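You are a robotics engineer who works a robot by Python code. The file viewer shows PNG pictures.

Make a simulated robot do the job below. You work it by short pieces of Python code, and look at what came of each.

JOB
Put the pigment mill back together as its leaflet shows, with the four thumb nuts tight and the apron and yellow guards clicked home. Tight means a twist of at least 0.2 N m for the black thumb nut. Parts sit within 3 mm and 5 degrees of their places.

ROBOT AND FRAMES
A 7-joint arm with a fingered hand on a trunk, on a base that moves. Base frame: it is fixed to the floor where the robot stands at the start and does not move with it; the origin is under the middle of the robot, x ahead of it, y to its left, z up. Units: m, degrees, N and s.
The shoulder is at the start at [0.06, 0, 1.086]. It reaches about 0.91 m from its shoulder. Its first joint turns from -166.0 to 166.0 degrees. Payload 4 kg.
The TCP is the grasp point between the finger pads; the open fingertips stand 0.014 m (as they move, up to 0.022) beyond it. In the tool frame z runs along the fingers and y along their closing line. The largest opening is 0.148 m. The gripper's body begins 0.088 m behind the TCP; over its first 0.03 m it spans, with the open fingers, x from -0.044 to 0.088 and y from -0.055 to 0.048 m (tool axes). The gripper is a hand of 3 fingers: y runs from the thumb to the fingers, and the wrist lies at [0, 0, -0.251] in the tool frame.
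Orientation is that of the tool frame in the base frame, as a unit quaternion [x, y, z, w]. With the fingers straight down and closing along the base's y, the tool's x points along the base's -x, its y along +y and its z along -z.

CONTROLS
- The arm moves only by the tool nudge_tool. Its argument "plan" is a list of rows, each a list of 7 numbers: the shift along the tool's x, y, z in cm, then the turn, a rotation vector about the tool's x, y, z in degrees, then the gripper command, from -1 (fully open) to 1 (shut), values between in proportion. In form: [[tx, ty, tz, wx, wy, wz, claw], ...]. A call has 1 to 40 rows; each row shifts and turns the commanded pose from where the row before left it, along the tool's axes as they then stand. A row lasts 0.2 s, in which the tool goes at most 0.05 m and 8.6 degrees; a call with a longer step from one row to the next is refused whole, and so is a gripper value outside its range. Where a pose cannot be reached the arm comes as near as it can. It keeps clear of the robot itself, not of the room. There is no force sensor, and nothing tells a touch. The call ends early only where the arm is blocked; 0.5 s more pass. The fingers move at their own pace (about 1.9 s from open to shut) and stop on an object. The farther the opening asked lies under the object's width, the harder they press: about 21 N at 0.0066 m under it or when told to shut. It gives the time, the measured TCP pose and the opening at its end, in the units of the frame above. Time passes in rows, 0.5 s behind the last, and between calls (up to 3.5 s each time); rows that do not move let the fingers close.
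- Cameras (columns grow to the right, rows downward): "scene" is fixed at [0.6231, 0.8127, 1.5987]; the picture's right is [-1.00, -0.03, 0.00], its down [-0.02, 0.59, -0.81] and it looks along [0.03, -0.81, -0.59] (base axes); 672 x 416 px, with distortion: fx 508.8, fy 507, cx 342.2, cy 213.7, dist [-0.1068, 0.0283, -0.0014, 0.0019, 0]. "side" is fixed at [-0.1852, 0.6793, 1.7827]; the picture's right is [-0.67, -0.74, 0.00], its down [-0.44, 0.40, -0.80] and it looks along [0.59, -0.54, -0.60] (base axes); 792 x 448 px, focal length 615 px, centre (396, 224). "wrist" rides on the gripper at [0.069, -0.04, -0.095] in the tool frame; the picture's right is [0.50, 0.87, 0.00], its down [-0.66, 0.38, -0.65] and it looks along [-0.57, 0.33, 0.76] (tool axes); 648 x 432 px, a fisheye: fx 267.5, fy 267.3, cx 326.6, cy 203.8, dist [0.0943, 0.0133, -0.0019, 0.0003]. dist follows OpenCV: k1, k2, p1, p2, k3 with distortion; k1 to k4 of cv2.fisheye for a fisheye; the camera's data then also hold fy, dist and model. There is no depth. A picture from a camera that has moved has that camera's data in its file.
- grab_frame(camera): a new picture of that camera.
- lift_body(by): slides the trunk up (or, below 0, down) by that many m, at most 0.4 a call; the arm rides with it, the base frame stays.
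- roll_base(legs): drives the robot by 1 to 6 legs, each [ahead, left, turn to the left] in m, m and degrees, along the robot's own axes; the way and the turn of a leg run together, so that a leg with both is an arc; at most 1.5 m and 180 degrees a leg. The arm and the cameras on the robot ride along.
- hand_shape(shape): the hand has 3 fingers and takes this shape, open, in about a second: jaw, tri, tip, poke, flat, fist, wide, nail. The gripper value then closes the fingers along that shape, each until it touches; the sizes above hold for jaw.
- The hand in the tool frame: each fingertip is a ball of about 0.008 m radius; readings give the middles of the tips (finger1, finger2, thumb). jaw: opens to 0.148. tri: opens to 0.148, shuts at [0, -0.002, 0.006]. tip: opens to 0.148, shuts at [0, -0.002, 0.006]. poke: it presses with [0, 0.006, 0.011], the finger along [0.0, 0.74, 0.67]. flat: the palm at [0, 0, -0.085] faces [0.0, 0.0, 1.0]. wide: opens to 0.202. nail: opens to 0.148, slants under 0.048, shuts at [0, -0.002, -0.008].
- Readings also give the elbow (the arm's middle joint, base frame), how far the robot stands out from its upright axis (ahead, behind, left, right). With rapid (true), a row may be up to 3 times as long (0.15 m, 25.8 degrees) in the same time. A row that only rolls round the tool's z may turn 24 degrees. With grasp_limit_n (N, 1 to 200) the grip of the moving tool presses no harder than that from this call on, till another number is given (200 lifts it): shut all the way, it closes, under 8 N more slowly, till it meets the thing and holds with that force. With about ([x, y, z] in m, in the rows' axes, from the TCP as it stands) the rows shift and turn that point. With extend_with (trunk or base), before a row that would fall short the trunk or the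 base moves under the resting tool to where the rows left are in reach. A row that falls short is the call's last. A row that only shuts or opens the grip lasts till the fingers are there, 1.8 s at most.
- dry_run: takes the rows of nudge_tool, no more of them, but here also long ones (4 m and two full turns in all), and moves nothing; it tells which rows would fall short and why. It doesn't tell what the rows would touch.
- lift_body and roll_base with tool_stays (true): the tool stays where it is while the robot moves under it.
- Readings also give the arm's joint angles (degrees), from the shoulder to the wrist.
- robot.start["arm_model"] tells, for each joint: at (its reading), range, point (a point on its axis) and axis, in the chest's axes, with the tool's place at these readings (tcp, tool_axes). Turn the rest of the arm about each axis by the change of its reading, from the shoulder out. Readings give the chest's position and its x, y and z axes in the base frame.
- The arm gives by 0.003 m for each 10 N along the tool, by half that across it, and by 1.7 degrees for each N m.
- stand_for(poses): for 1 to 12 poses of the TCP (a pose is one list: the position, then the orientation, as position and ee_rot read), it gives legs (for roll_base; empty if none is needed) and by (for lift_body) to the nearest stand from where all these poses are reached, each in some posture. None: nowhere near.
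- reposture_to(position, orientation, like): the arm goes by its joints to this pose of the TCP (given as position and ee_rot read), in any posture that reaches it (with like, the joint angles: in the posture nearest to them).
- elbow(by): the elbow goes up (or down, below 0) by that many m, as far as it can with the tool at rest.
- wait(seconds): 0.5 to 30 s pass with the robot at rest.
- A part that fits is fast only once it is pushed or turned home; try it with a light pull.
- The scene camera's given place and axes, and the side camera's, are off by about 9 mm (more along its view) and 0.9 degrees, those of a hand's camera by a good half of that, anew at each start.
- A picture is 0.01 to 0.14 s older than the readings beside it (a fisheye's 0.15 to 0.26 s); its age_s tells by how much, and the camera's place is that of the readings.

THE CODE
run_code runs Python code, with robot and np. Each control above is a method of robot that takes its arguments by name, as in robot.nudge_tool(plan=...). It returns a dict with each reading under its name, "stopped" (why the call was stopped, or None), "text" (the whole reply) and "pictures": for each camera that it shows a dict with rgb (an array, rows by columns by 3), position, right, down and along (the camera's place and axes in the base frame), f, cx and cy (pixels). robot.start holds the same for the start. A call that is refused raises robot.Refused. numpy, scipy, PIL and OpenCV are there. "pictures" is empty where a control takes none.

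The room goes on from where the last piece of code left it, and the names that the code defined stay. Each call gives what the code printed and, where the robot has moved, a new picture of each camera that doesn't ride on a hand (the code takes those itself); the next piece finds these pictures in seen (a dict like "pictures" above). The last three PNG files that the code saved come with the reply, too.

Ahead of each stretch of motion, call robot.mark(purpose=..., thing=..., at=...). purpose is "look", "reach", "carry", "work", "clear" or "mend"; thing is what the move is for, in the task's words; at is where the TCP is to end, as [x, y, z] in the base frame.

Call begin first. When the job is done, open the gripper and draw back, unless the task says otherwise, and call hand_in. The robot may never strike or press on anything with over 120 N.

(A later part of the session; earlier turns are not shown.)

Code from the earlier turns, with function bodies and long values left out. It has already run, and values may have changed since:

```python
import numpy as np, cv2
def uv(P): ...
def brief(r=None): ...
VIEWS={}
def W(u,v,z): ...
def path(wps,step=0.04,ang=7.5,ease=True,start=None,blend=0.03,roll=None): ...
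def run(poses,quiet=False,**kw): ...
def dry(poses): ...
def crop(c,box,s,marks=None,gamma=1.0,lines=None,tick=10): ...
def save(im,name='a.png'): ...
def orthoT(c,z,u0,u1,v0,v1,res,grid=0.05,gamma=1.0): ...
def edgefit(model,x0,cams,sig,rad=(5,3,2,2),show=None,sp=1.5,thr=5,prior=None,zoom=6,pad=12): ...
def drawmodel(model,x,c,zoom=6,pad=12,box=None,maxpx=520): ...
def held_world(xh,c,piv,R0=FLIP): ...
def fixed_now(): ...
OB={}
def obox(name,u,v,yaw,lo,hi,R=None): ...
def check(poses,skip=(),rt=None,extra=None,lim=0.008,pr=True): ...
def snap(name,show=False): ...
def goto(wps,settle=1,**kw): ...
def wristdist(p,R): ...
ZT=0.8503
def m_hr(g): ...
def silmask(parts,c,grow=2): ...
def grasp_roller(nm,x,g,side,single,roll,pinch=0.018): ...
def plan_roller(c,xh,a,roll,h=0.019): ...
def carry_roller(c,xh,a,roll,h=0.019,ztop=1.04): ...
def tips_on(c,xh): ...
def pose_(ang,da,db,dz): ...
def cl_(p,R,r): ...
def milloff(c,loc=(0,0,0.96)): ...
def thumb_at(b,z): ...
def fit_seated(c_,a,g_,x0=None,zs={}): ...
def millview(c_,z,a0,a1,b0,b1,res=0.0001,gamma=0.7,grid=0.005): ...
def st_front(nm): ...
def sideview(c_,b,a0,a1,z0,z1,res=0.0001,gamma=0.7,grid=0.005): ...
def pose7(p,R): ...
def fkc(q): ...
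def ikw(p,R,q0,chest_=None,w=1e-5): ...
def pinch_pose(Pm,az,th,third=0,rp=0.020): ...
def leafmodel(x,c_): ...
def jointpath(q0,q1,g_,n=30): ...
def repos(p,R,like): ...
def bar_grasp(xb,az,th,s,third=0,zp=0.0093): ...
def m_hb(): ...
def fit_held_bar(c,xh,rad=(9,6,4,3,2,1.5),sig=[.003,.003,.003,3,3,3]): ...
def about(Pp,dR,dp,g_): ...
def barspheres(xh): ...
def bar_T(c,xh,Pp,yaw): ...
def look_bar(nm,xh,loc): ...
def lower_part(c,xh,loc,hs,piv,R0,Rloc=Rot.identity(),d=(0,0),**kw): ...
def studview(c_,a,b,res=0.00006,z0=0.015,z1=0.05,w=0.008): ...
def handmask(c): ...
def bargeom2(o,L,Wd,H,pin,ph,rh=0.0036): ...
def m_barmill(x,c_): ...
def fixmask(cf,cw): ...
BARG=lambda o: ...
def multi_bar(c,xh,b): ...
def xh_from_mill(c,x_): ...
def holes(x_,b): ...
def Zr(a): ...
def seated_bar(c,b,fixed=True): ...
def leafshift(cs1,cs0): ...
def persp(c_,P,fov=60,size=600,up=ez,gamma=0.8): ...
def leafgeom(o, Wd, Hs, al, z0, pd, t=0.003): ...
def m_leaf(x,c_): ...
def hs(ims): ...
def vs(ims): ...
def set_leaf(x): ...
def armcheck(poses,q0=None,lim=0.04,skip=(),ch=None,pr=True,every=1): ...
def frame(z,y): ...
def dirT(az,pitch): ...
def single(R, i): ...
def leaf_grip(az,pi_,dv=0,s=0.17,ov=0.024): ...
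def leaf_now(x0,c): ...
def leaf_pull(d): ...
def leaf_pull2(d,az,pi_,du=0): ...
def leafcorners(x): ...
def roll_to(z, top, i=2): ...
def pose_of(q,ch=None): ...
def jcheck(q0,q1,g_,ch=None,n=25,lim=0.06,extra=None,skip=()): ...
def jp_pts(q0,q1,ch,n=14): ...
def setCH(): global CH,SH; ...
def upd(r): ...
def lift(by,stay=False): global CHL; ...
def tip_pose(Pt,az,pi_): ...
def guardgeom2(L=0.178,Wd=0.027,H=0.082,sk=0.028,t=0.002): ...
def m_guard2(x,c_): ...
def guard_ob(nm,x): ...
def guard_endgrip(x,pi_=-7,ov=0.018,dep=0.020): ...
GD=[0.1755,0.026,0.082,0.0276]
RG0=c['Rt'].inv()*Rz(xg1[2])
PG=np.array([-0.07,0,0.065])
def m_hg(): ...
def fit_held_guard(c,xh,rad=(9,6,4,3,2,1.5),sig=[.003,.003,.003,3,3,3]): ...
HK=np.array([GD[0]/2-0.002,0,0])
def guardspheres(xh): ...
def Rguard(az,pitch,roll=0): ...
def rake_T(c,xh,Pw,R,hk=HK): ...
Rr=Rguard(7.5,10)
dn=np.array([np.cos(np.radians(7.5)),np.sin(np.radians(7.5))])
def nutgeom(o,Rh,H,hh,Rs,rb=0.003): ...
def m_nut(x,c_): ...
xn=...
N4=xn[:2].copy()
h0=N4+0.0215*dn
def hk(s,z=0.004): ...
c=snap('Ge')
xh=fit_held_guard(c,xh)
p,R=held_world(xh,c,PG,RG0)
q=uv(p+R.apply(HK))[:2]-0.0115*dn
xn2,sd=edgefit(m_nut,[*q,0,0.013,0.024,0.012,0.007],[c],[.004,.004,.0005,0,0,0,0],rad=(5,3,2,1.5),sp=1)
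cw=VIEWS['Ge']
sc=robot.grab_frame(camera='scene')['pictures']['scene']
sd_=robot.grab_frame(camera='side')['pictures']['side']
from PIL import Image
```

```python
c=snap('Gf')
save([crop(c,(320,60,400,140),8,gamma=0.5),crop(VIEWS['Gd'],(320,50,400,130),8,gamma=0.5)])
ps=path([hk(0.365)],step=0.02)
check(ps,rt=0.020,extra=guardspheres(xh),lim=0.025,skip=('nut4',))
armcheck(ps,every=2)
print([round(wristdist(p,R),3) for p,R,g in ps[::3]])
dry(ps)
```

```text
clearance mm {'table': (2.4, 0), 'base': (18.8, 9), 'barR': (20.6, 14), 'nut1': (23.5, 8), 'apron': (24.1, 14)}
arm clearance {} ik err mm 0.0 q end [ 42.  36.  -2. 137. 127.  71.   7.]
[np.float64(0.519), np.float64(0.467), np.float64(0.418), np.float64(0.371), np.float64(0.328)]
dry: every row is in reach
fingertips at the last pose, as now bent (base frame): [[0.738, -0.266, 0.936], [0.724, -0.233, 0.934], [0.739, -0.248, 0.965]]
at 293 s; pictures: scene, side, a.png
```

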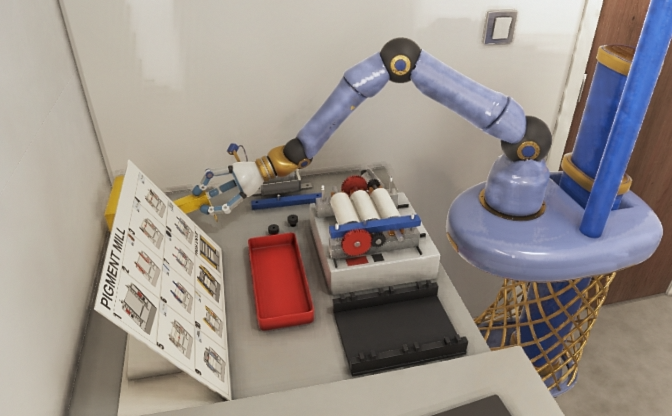

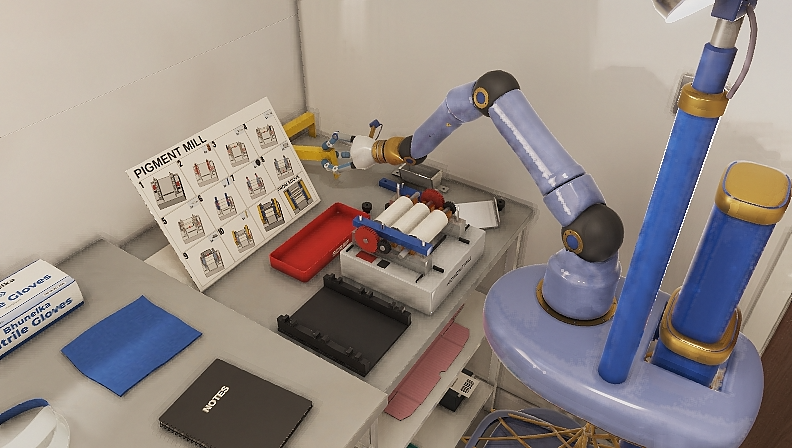

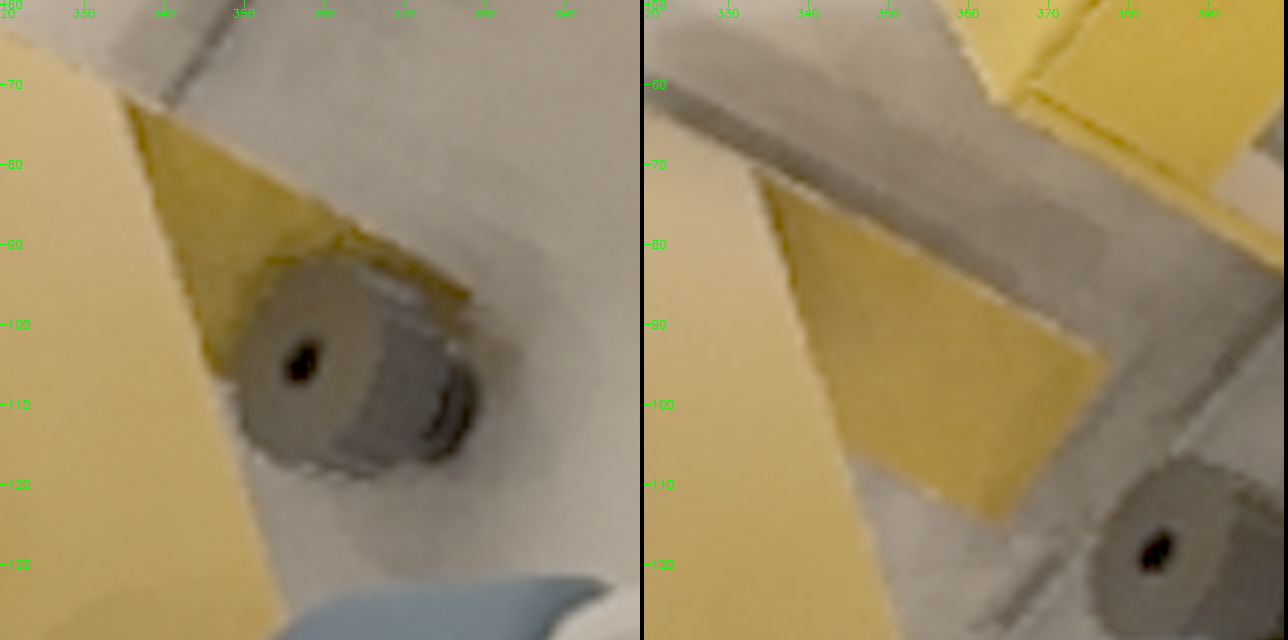

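```python
T1=hk(0.22)
robot.mark(purpose='work',thing='far thumb nut (rake it into reach with the yellow guard)',at=[float(x) for x in hk(0.365)[0]])
goto([T1],step=0.014,settle=2)
c2=snap('Gg')
save([crop(c2,(320,60,400,140),8,gamma=0.5),crop(c,(320,60,400,140),8,gamma=0.5)])
```

```text
t 296.0 stop None p [ 0.8631 -0.1938  0.9471] err mm [ 0.2  0.2 -0.9] deg [0.17 0.05 0.13] w 0.0286 q [31.4, 43.2, 4.4, 115.2, 137.7, 55.8, 14.0] trunk [-0.517, 0.073]
at 296 s; pictures: scene, side, a.png
```

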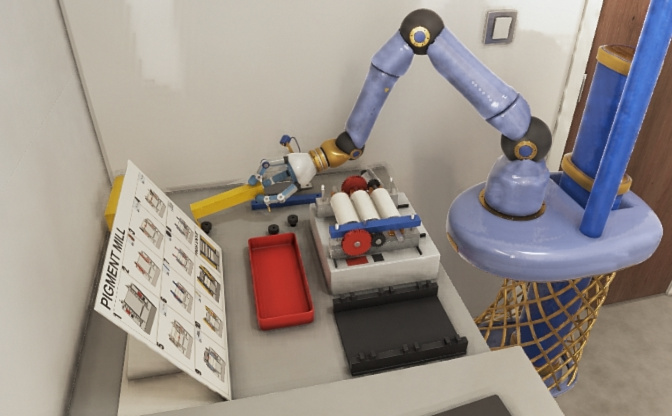

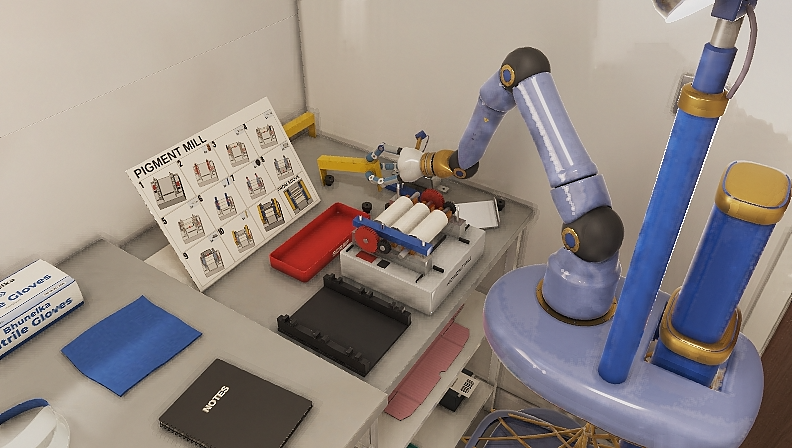

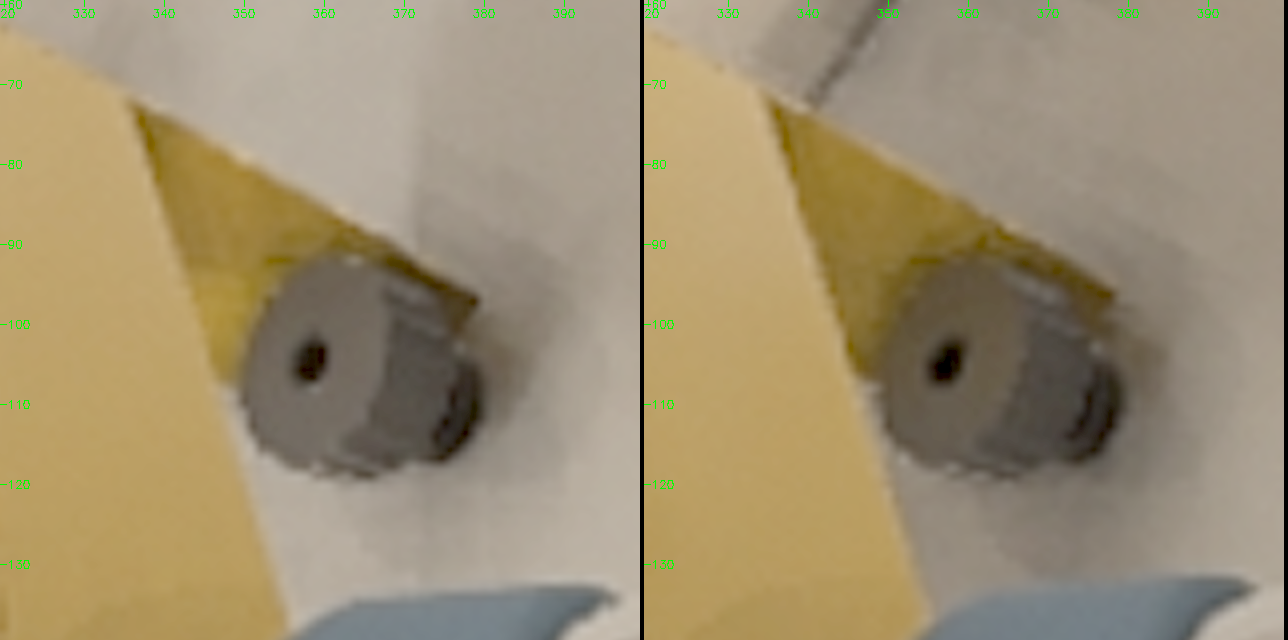

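```python
goto([hk(0.362)],step=0.014,settle=2)
c2=snap('Gh')
xh=fit_held_guard(c2,xh); c=c2
SC_,SD_=fixed_now()
q=h0-0.375*dn
xn,sdn=edgefit(m_nut,np.array([q[0],q[1],0,0.013,0.024,0.012,0.007]),[c2,SC_,SD_],[.004,.004,0,0,0,0,0],rad=(6,4,3,2,1.5),show=True)
print(xn,sdn,edgefit.q)
```

```text
t 299.3 stop None p [ 0.7332 -0.2494  0.9477] err mm [ 0.9  0.3 -0.3] deg [0.17 0.05 0.13] w 0.0286 q [41.4, 36.2, -1.8, 136.7, 127.1, 70.9, 7.9] trunk [-0.517, 0.073]
held [0.0203 3.4743 3.0396] [-2.3315  0.6832 -0.8718] (318, 0.1449389968474929) sd [0.151  0.0826 0.2429] world [ 0.6975 -0.4289  0.8672] x [ 0.9759  0.127  -0.1777] y [-0.1269  0.9918  0.012 ]
tips on guard [[-68.7, -16.8, 57.1], [-68.5, 20.2, 54.2], [-66.1, -0.5, 86.3]]
[ 0.7739 -0.4189  0.      0.013   0.024   0.012   0.007 ] [0.0003 0.0003 0.     0.     0.     0.     0.    ] (147, 0.3289561442735455)
at 299 s; pictures: scene, side, fit.png
```

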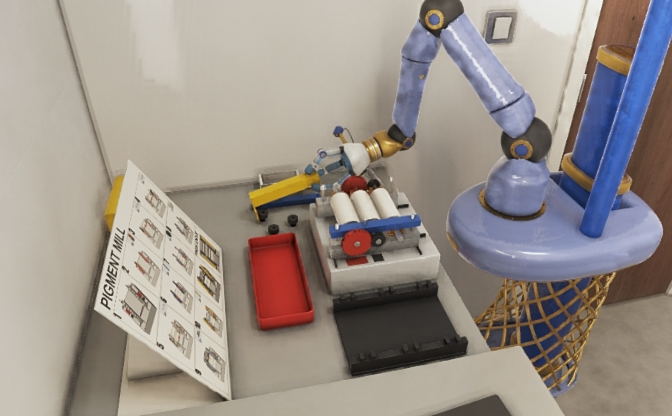

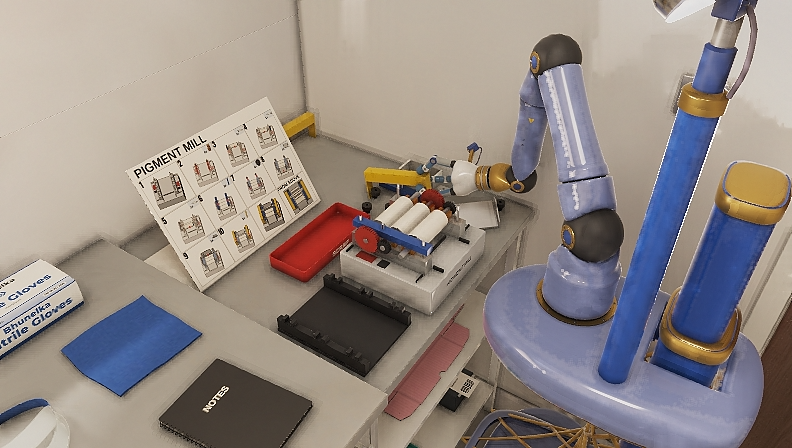

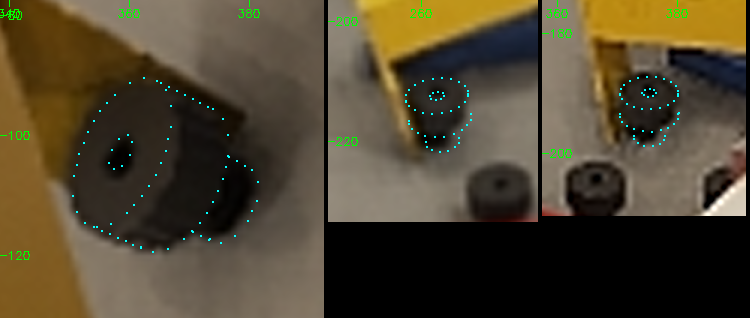

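```python
print(OB['nut4'],OB['nut1'],OB['wallB'],OB['wallR'],OB['apron'])
NUT={'nut4':xn[:2].copy(),'nut1':np.array([0.704,-0.381]),'nut2':np.array([0.7556,-0.3507]),'nut3':np.array([0.472,-0.550])}
obox('nut4',xn[0],xn[1],0,(-0.013,-0.013,ZT),(0.013,0.013,ZT+0.024))
xg2,sd=edgefit(m_guard2,np.r_[1.127,-0.5025,89,GD],[VIEWS['Gd'],VIEWS['Gf'],VIEWS['Gg'],VIEWS['Gh'],SD_],[.004,.004,2,0,0,0,0],rad=(5,3,2,1.5),show=[0,1,2,4])
print(xg2,sd,edgefit.q)
```

```text
(array([ 1.1785, -0.0598,  0.    ]), Rotation.from_matrix(array([[ 0.9632, -0.2689,  0.    ],
                            [ 0.2689,  0.9632,  0.    ],
                            [ 0.    ,  0.    ,  1.    ]])), array([-0.0125, -0.0125,  0.8503]), array([0.0125, 0.0125, 0.8743])) (array([ 0.7809, -0.1779,  0.    ]), Rotation.from_matrix(array([[ 0.9632, -0.2689,  0.    ],
                            [ 0.2689,  0.9632,  0.    ],
                            [ 0.    ,  0.    ,  1.    ]])), array([-0.012 , -0.012 ,  0.8495]), array([0.012 , 0.012 , 0.8725])) (array([0., 0., 0.]), Rotation.from_matrix(array([[ 0.9632, -0.2689,  0.    ],
                            [ 0.2689,  0.9632,  0.    ],
                            [ 0.    ,  0.    ,  1.    ]])), array([ 1.166, -1.   ,  0.   ]), array([1.3, 1. , 2. ])) (array([0., 0., 0.]), Rotation.from_matrix(array([[ 0.9632, -0.2689,  0.    ],
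                            [ 0.2689,  0.9632,  0.    ],
                            [ 0.    ,  0.    ,  1.    ]])), array([-1., -1.,  0.]), array([ 2.   , -0.603,  2.   ])) (array([ 0.6272, -0.3128,  0.    ]), Rotation.from_matrix(array([[ 0.4909, -0.8712,  0.    ],
                            [ 0.8712,  0.4909,  0.    ],
                            [ 0.    ,  0.    ,  1.    ]])), array([-0.06  , -0.06  ,  0.8503]), array([0.06  , 0.06  , 0.8653]))
[ 1.1278 -0.5025 89.8257  0.1755  0.026   0.082   0.0276] [0.0003 0.0001 0.2591 0.     0.     0.     0.    ] (348, 0.23732695060771622)
at 299 s; pictures: none, as the robot has not moved
```

```python
ims=[drawmodel(m_guard2,xg2,cc,6,25) for cc in (VIEWS['Gd'],VIEWS['Gf'],SD_)]
save(ims,'fit.png')
save([orthoT(VIEWS['Gf'],ZT,1.0,1.22,-0.66,-0.33,0.0005,grid=0.02),orthoT(VIEWS['Gd'],ZT,1.0,1.22,-0.66,-0.33,0.0005,grid=0.02)],'b.png')
```

```text
at 299 s; pictures: fit.png, b.png
```

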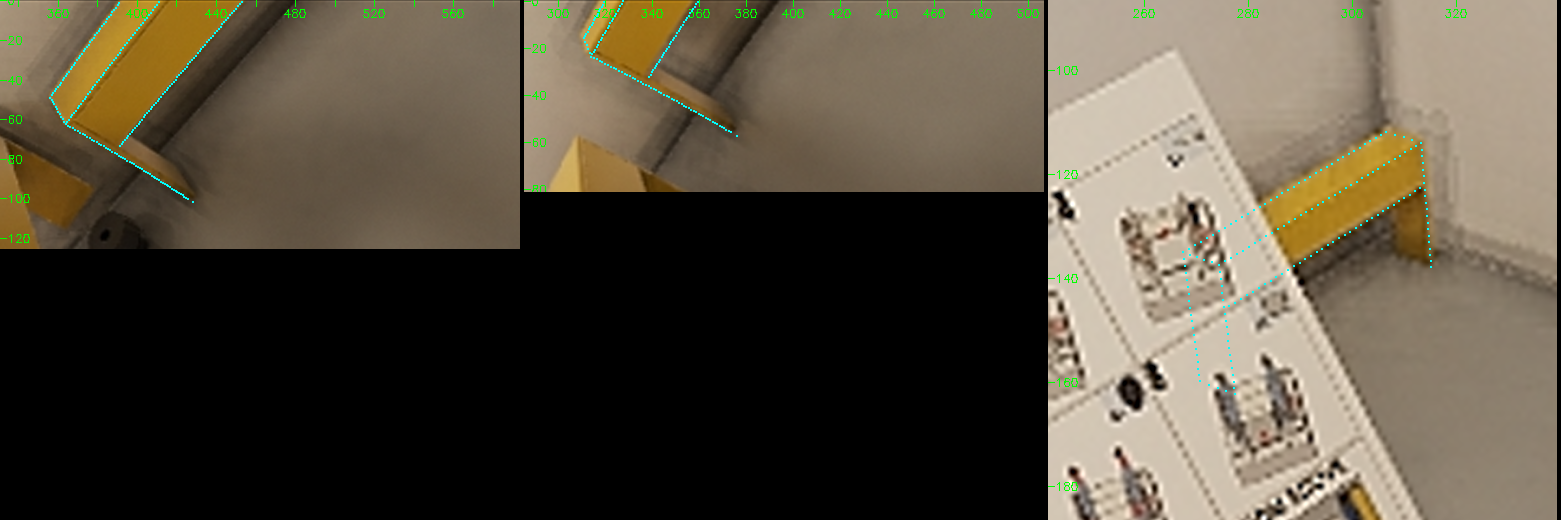

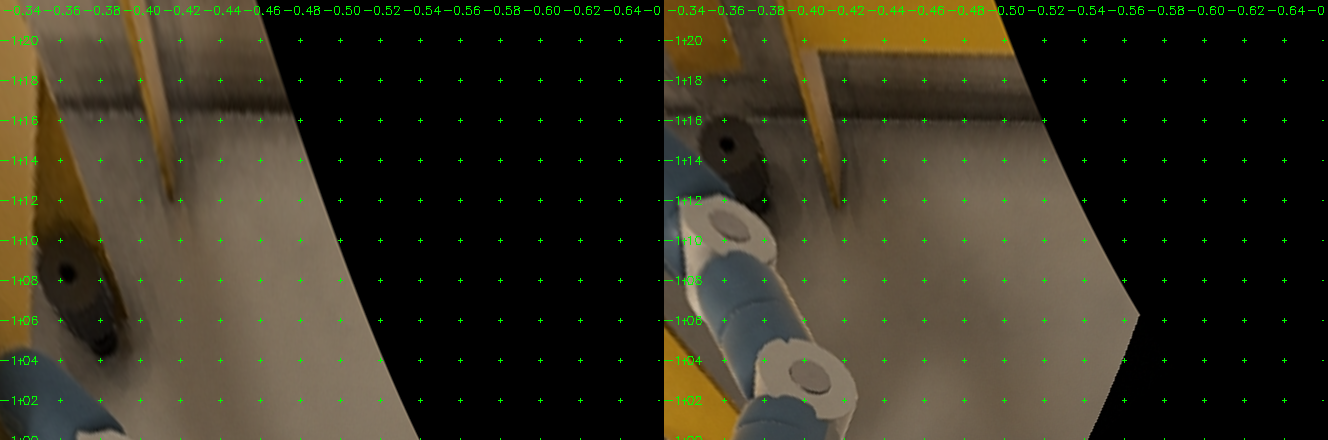

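```python
guard_ob('guard2',xg2)
HC=np.array([0.0857,0.013,0.040])
def crook(u,v,z,az=7.5,pitch=20,roll=-90): return rake_T(c,xh,W(u,v,ZT+z),Rguard(az,pitch,roll),HC)
q=h0-0.335*dn
A=rake_T(c,xh,W(q[0],q[1],ZT+0.035),Rguard(7.5,11))
B=crook(1.07,-0.425,0.105)
C=crook(1.1465,-0.416,0.098)
ps=path([A,B,C],step=0.04,ang=9 if False else 7.5,blend=0.04)
print(len(ps))
check(ps,rt=0.020,extra=guardspheres(xh),lim=0.03)
Q=armcheck(ps,every=2)
dry(ps)
D=crook(1.1465,-0.416,0.006)
ps2=path([D],start=C,step=0.02)
check(ps2,rt=0.020,extra=guardspheres(xh),lim=0.03)
print(wristdist(*C[:2]),wristdist(*D[:2]))
```

```text
16
clearance mm {'table': (16.6, 0), 'wallB': (4.2, 15), 'nut4': (4.0, 0), 'guard2': (17.0, 15), 'guard2_b': (17.0, 15)}
arm clearance {} ik err mm 0.0 q end [  9.  55. -12.  68. 124.  23. -35.]
dry: every row is in reach
fingertips at the last pose, as now bent (base frame): [[1.085, -0.13, 1.029], [1.075, -0.137, 0.994], [1.071, -0.103, 1.012]]
clearance mm {'table': (6.9, 5), 'wallB': (4.2, 0), 'leaf': (23.5, 3), 'guard2': (5.0, 1), 'guard2_b': (5.0, 1)}
0.6063756342279051 0.6100115455043398
at 299 s; pictures: scene, side
```

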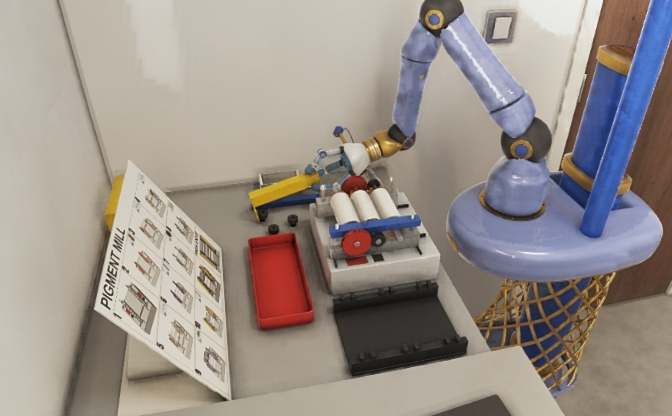

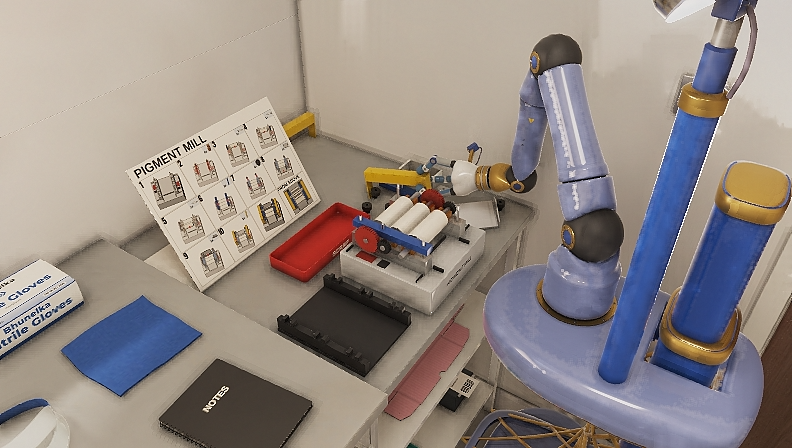

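```python
C=crook(1.141,-0.416,0.098)
robot.mark(purpose='reach',thing='second yellow guard (hook it with the first)',at=[float(x) for x in crook(1.1465,-0.416,0.006)[0]])
ps=path([A,B,C],step=0.04,blend=0.04)
run(ps+[ps[-1]]*2)
c=snap('Gi'); xh=fit_held_guard(c,xh)
xg,sd=edgefit(m_guard2,xg2,[c],[.004,.004,1,0,0,0,0],rad=(5,3,2,1.5))
print(xg,sd,edgefit.q)
p,R=held_world(xh,c,PG,RG0); print('crook',uv(p+R.apply(HC)))
save([drawmodel(m_hg(),xh,c,4,25,box=(200,0,520,260),maxpx=700),drawmodel(m_guard2,xg,c,4,25,box=(200,0,520,260),maxpx=700)],'fit.png')
```

```text
t 303.4 stop None p [ 1.0682 -0.124   1.0142] err mm [ 2.   0.2 -0.9] deg [-0.04 -0.13  0.15] w 0.0289 q [9.7, 57.6, -9.4, 62.7, 120.0, 21.0, -31.5] trunk [-0.517, 0.073]
held [0.6981 4.2176 2.2083] [-1.3215 -1.0459 -2.2396] (304, 0.16258993332799013) sd [0.1726 0.0886 0.2674] world [ 1.0712 -0.4652  0.9897] x [ 0.919   0.1391 -0.3689] y [-0.3621 -0.0725 -0.9293]
tips on guard [[-68.5, -16.0, 57.4], [-67.6, 20.4, 56.2], [-65.5, -0.3, 86.8]]
[ 1.1275 -0.504  89.3135  0.1755  0.026   0.082   0.0276] [0.0003 0.0004 0.3324 0.     0.     0.     0.    ] (55, 0.3194041816604445)
crook [ 1.139  -0.4148  0.9453]
at 303 s; pictures: scene, side, fit.png
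```

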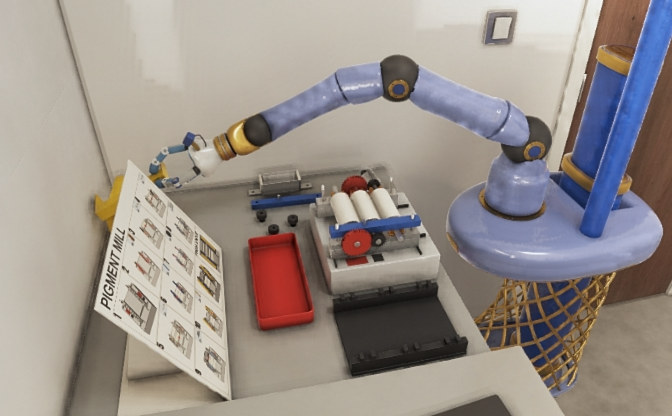

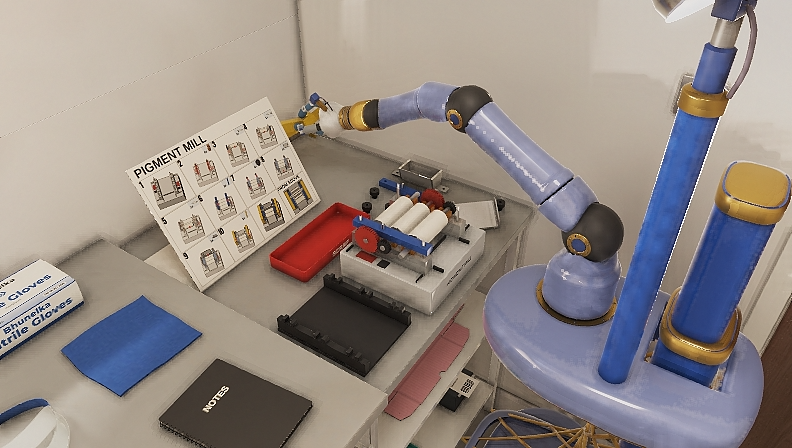

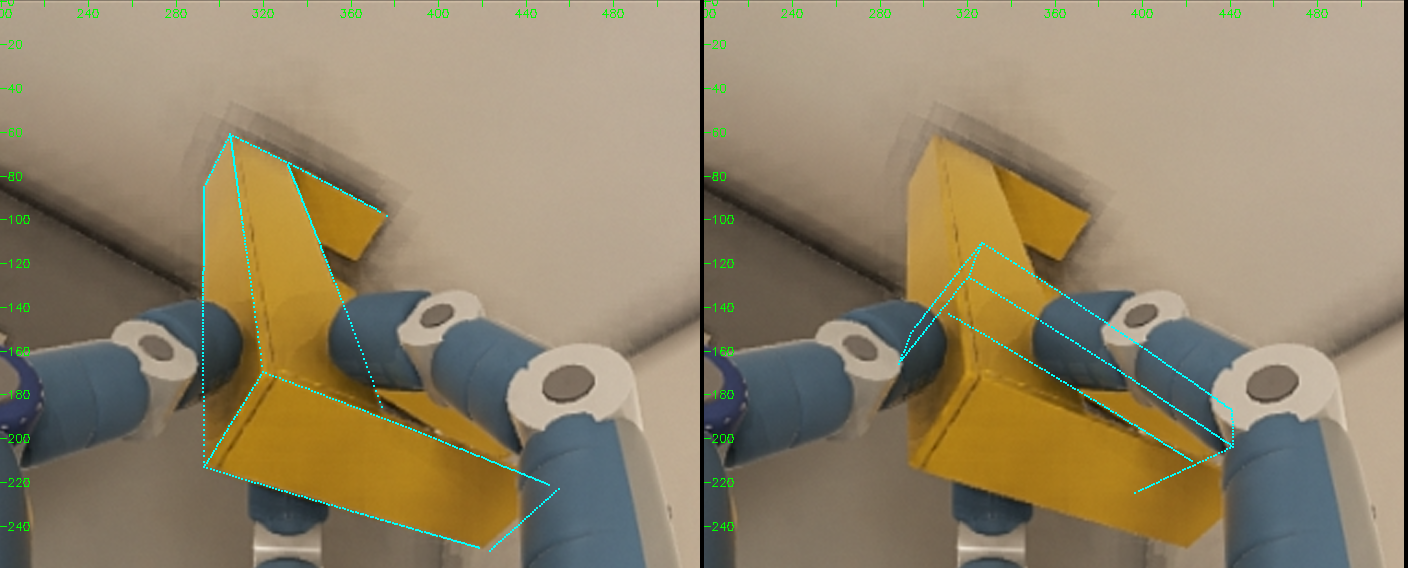

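```python
C2=crook(1.1468,-0.417,0.092); D1=crook(1.1468,-0.417,0.06); D=crook(1.146,-0.417,0.006)
ps=path([C2,D1,D],step=0.016,blend=0.01)
check(ps,rt=0.020,extra=guardspheres(xh),lim=0.02)
run(ps+[ps[-1]]*2)
c=snap('Gj'); xh=fit_held_guard(c,xh)
SC_,SD_=fixed_now()
xg,sd=edgefit(m_guard2,xg2,[c],[.004,.004,1,0,0,0,0],rad=(5,3,2,1.5))
print(xg,sd,edgefit.q)
p,R=held_world(xh,c,PG,RG0); print('crook',uv(p+R.apply(HC)))
save([crop(c,(240,20,520,260),2.6),drawmodel(m_guard2,xg2,c,2.6,25,box=(240,20,520,260),maxpx=800)],'fit.png')
```

```text
clearance mm {'table': (6.4, 6), 'wallB': (4.4, 1), 'guard2': (4.7, 3), 'guard2_b': (4.0, 6)}
t 305.7 stop None p [ 1.0721 -0.1221  0.9221] err mm [ 0.7  0.5 -0.3] deg [-0.26 -0.12 -0.  ] w 0.0293 q [6.7, 68.8, -14.9, 60.0, 141.8, 27.2, -46.3] trunk [-0.517, 0.073]
held [0.2245 3.6189 2.5723] [-3.2588 -0.7688 -1.1204] (305, 0.17661653064632127) sd [0.1699 0.0846 0.2714] world [ 1.0737 -0.4678  0.8974] x [ 0.9372  0.089  -0.3373] y [-0.3361 -0.0276 -0.9414]
tips on guard [[-69.1, -17.4, 58.2], [-68.0, 20.7, 55.4], [-66.9, 0.4, 87.9]]
[ 1.1263 -0.5015 89.286   0.1755  0.026   0.082   0.0276] [0.0001 0.0001 0.1431 0.     0.     0.     0.    ] (250, 0.23092729779738874)
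crook [ 1.1459 -0.4207  0.8564]
at 306 s; pictures: scene, side, fit.png
```

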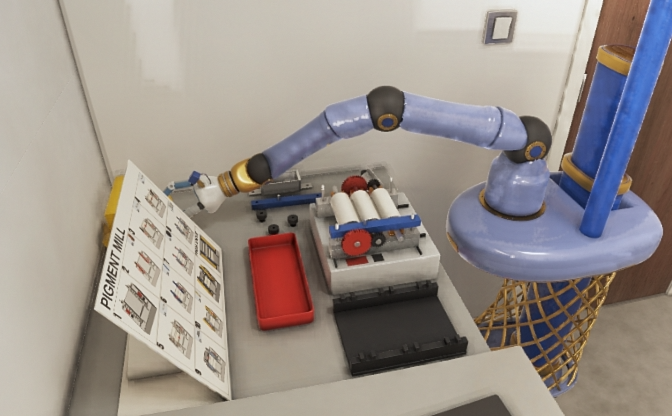

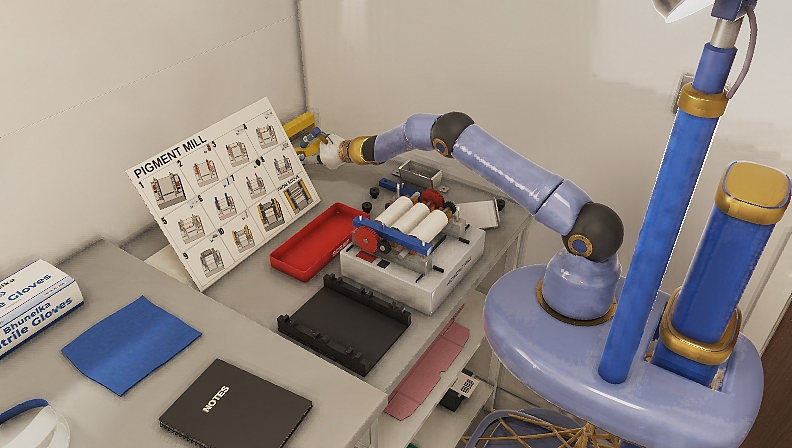

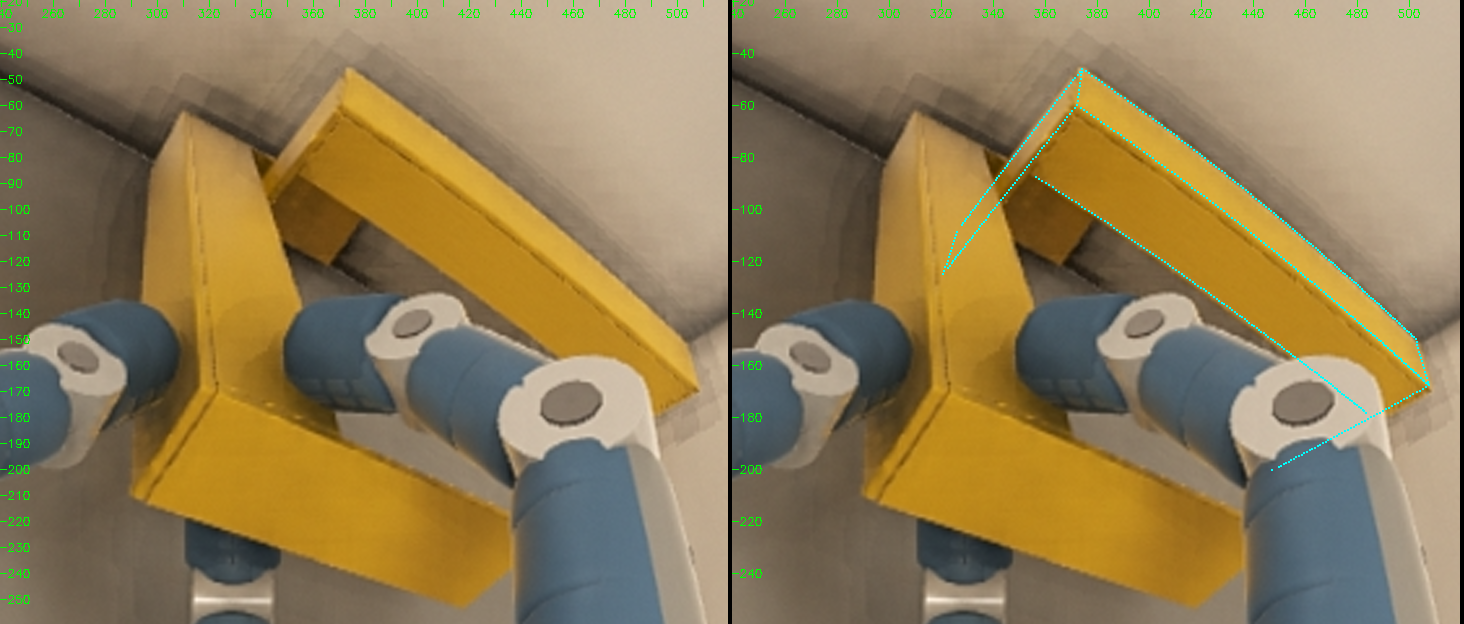

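```python
wp=[crook(u_,v_,0.007,az=5.5) for u_,v_ in [(1.14,-0.4207),(1.11,-0.4205),(1.08,-0.425),(1.052,-0.434),(1.02,-0.445)]]
robot.mark(purpose='work',thing='second yellow guard (pull it into reach)',at=[float(x) for x in crook(0.85,-0.468,0.01,az=5.5)[0]])
ps=path(wp,step=0.012,blend=0.02)
check(ps,rt=0.020,extra=guardspheres(xh),lim=0.02,skip=('guard2','guard2_a','guard2_b'))
run(ps+[ps[-1]]*2)
c=snap('Gk'); xh=fit_held_guard(c,xh)
SC_,SD_=fixed_now()
p,R=held_world(xh,c,PG,RG0); print('crook',uv(p+R.apply(HC)))
x0=np.r_[1.066,-0.522,130,GD]
save([crop(c,(240,0,560,260),2.4),drawmodel(m_guard2,x0,c,2.4,25,box=(240,0,560,260),maxpx=800)],'fit.png')
```

```text
clearance mm {'table': (7.1, 0), 'wallB': (12.3, 0)}
t 309.0 stop None p [ 0.9573 -0.1784  0.9238] err mm [ 0.4  1.5 -0.2] deg [ 0.1   0.12 -0.1 ] w 0.0279 q [6.1, 53.6, -19.3, 95.8, 149.0, 47.1, -59.0] trunk [-0.517, 0.073]
held [0.2695 3.6259 2.5629] [-3.4819 -0.8503 -1.1462] (283, 0.16479881487342374) sd [0.1739 0.0876 0.2744] world [ 0.948  -0.4919  0.8989] x [ 0.9346  0.0856 -0.3454] y [-0.3445 -0.0256 -0.9385]
tips on guard [[-69.1, -17.4, 58.2], [-67.9, 20.8, 55.4], [-66.4, -0.0, 87.3]]
crook [ 1.02   -0.4451  0.8574]
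at 309 s; pictures: scene, side, fit.png
```

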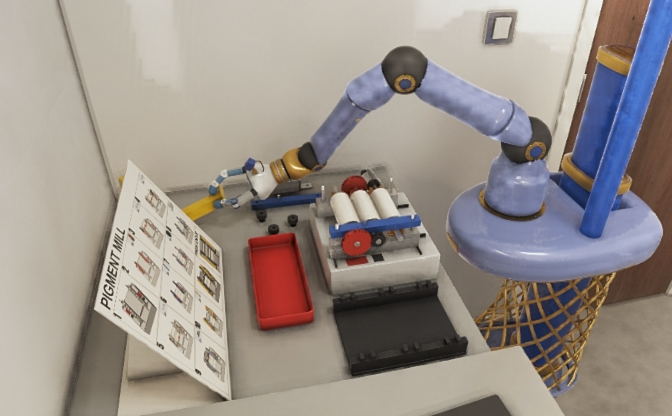

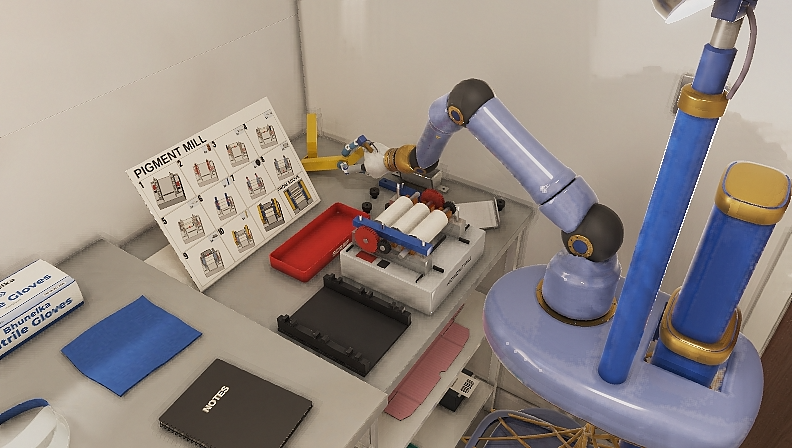

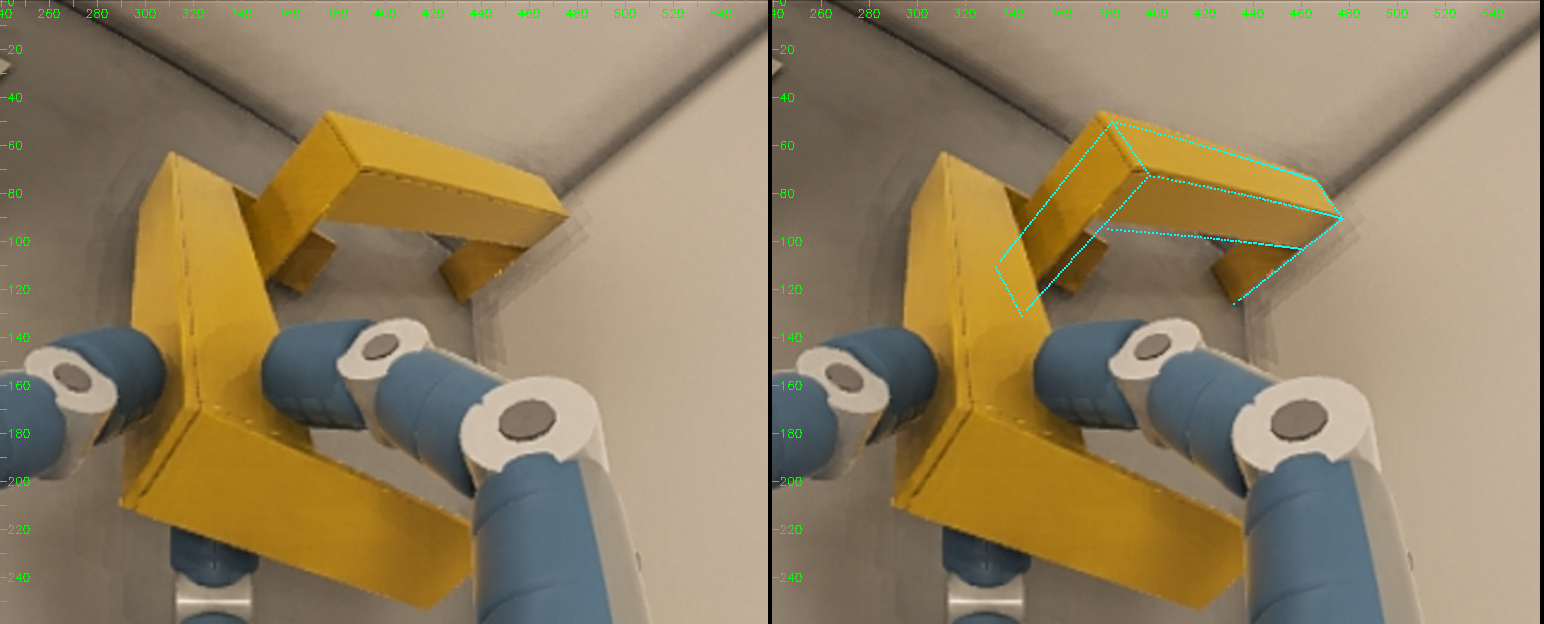

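```python
xg,sd=edgefit(m_guard2,np.r_[1.067,-0.520,128,GD],[c,SD_],[.006,.006,3,0,0,0,0],rad=(7,5,3,2,1.5)); print(xg,sd,edgefit.q)
print('lead',xg[:2]+0.0865*np.array([np.cos(np.radians(xg[2])),np.sin(np.radians(xg[2]))]),'trail',xg[:2]-0.0865*np.array([np.cos(np.radians(xg[2])),np.sin(np.radians(xg[2]))]))
wp=[crook(0.95,-0.455,0.008,az=5.5),crook(0.89,-0.462,0.011,az=5.5,pitch=21)]
ps=path(wp,step=0.014,blend=0.02)
check(ps,rt=0.020,extra=guardspheres(xh),lim=0.03,skip=('guard2','guard2_a','guard2_b'))
wp.append(crook(0.845,-0.468,0.014,az=5.5,pitch=22))
ps=path(wp,step=0.014,blend=0.02)
check(ps,rt=0.020,extra=guardspheres(xh),lim=0.03,skip=('guard2','guard2_a','guard2_b'))
Q=armcheck(ps,every=2); print(np.round(Q))
dry(ps)
```

```text
[  1.0656  -0.5179 128.6517   0.1755   0.026    0.082    0.0276] [0.0002 0.0002 0.0864 0.     0.     0.     0.    ] (404, 0.3087269500083967)
lead [ 1.0116 -0.4504] trail [ 1.1196 -0.5855]
clearance mm {'table': (7.5, 0), 'barR': (21.1, 4), 'hopper': (27.4, 7), 'nut4': (23.4, 10)}
clearance mm {'table': (7.5, 0), 'barR': (21.0, 4), 'hopper': (27.4, 7), 'nut4': (11.6, 13)}
arm clearance {} ik err mm 0.0 q end [ 11.  41. -25. 127. 142.  66. -68.]
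[[  6.  53. -20.  98. 149.  49. -60.]
 [  7.  51. -20. 103. 149.  52. -62.]
 [  7.  49. -21. 109. 148.  56. -63.]
 [  8.  47. -22. 114. 147.  59. -65.]
 [  9.  45. -23. 119. 146.  62. -66.]
 [ 10.  43. -24. 123. 144.  64. -67.]
 [ 11.  41. -25. 127. 142.  66. -68.]]
dry: every row is in reach
fingertips at the last pose, as now bent (base frame): [[0.81, -0.255, 0.949], [0.799, -0.262, 0.914], [0.796, -0.229, 0.932]]
at 309 s; pictures: scene, side
```

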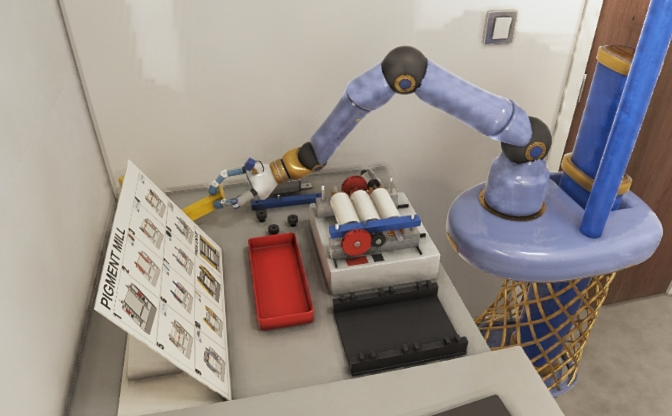

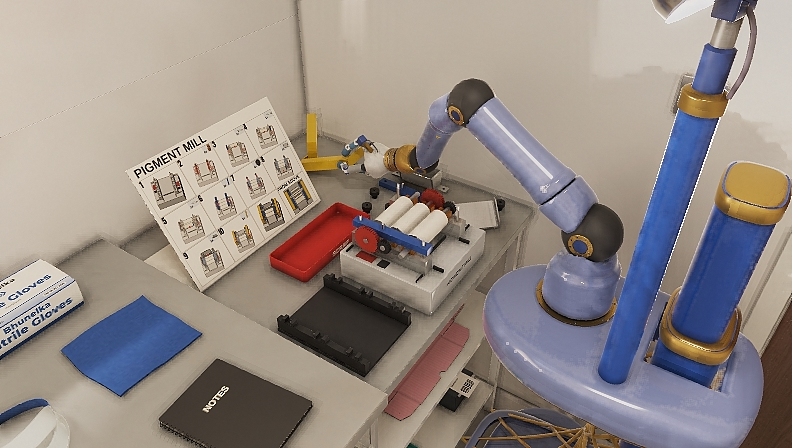

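```python
wp=[crook(0.95,-0.457,0.008,az=5.5),crook(0.89,-0.466,0.011,az=5.5,pitch=21),crook(0.845,-0.473,0.014,az=5.5,pitch=22)]
ps=path(wp,step=0.014,blend=0.02)
run(ps+[ps[-1]]*2)
c=snap('Gl'); xh=fit_held_guard(c,xh)
SC_,SD_=fixed_now()
p,R=held_world(xh,c,PG,RG0); print('crook',uv(p+R.apply(HC)))
x0=np.r_[0.922,-0.51,160,GD]
save([crop(c,(240,0,560,260),2.4),drawmodel(m_guard2,x0,c,2.4,25,box=(240,0,560,260),maxpx=800)],'fit.png')
```

```text
t 312.7 stop None p [ 0.7989 -0.2522  0.9349] err mm [ 1.   1.5 -0.3] deg [-0.3   0.12 -0.13] w 0.03 q [11.0, 40.2, -26.2, 127.9, 140.8, 66.3, -67.5] trunk [-0.517, 0.073]
held [0.2395 3.6506 2.3147] [-2.2568 -0.8025 -1.309 ] (306, 0.19464992520539187) sd [0.1627 0.0867 0.2501] world [ 0.7761 -0.5191  0.9084] x [ 0.9209  0.1058 -0.3752] y [-0.3727 -0.0438 -0.9269]
tips on guard [[-68.9, -17.4, 58.2], [-67.9, 20.8, 55.4], [-66.9, -0.0, 87.5]]
crook [ 0.8456 -0.4709  0.8641]
at 313 s; pictures: scene, side, fit.png
```

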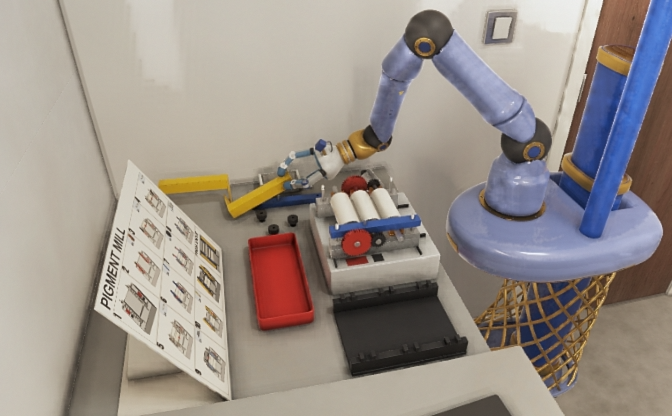

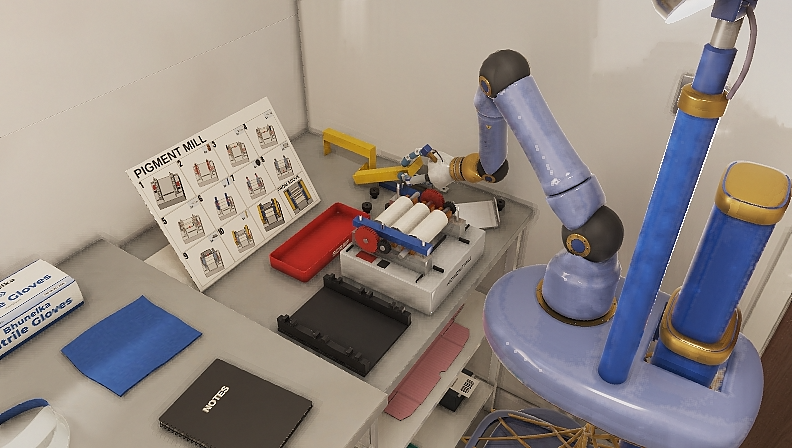

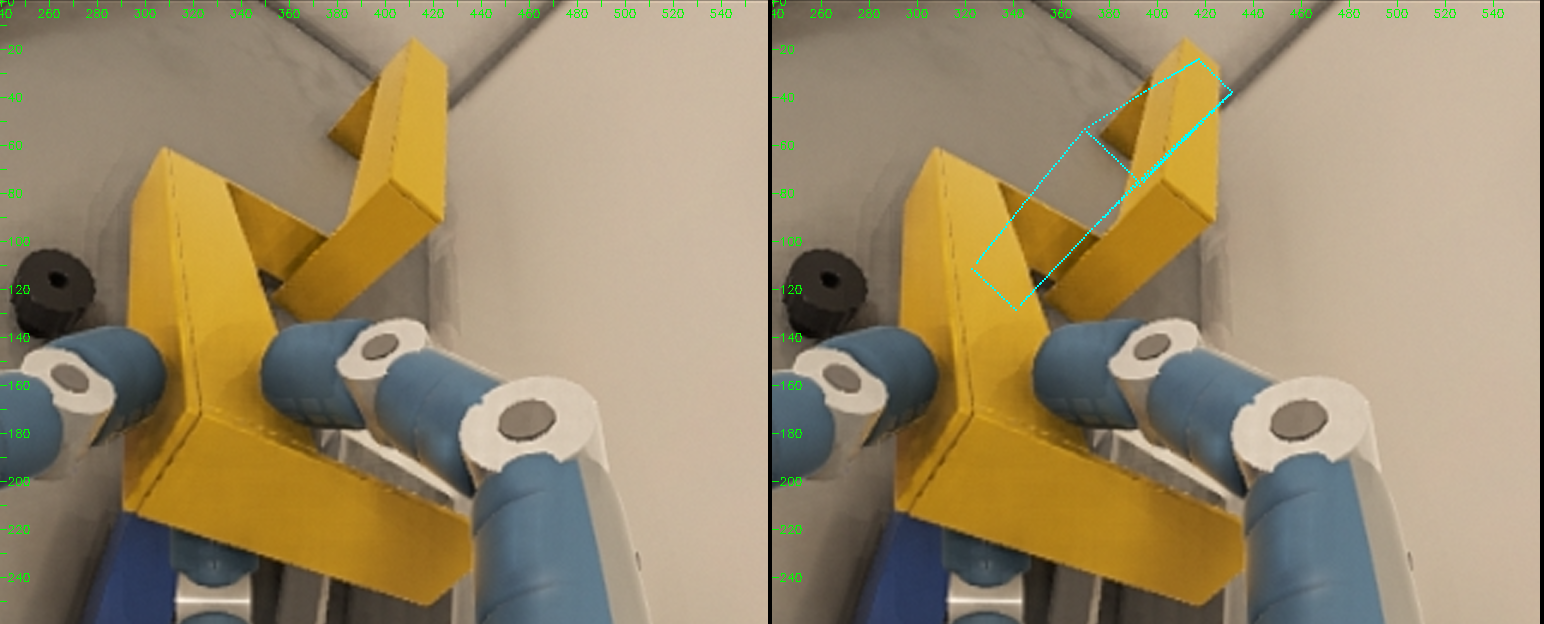

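```python
xg2,sd=edgefit(m_guard2,np.r_[0.928,-0.532,168,GD],[c,SD_,SC_],[.01,.01,5,0,0,0,0],rad=(10,7,5,3,2,1.5),show=True); print(xg2,sd,edgefit.q)
d_=np.array([np.cos(np.radians(xg2[2])),np.sin(np.radians(xg2[2]))]); print('lead',xg2[:2]+0.0865*d_,'trail',xg2[:2]-0.0865*d_)
```

```text
[  0.9364  -0.5244 175.4656   0.1755   0.026    0.082    0.0276] [0.0002 0.0001 0.0742 0.     0.     0.     0.    ] (602, 0.25851501471861)
lead [ 0.8501 -0.5175] trail [ 1.0226 -0.5312]
at 313 s; pictures: fit.png
```

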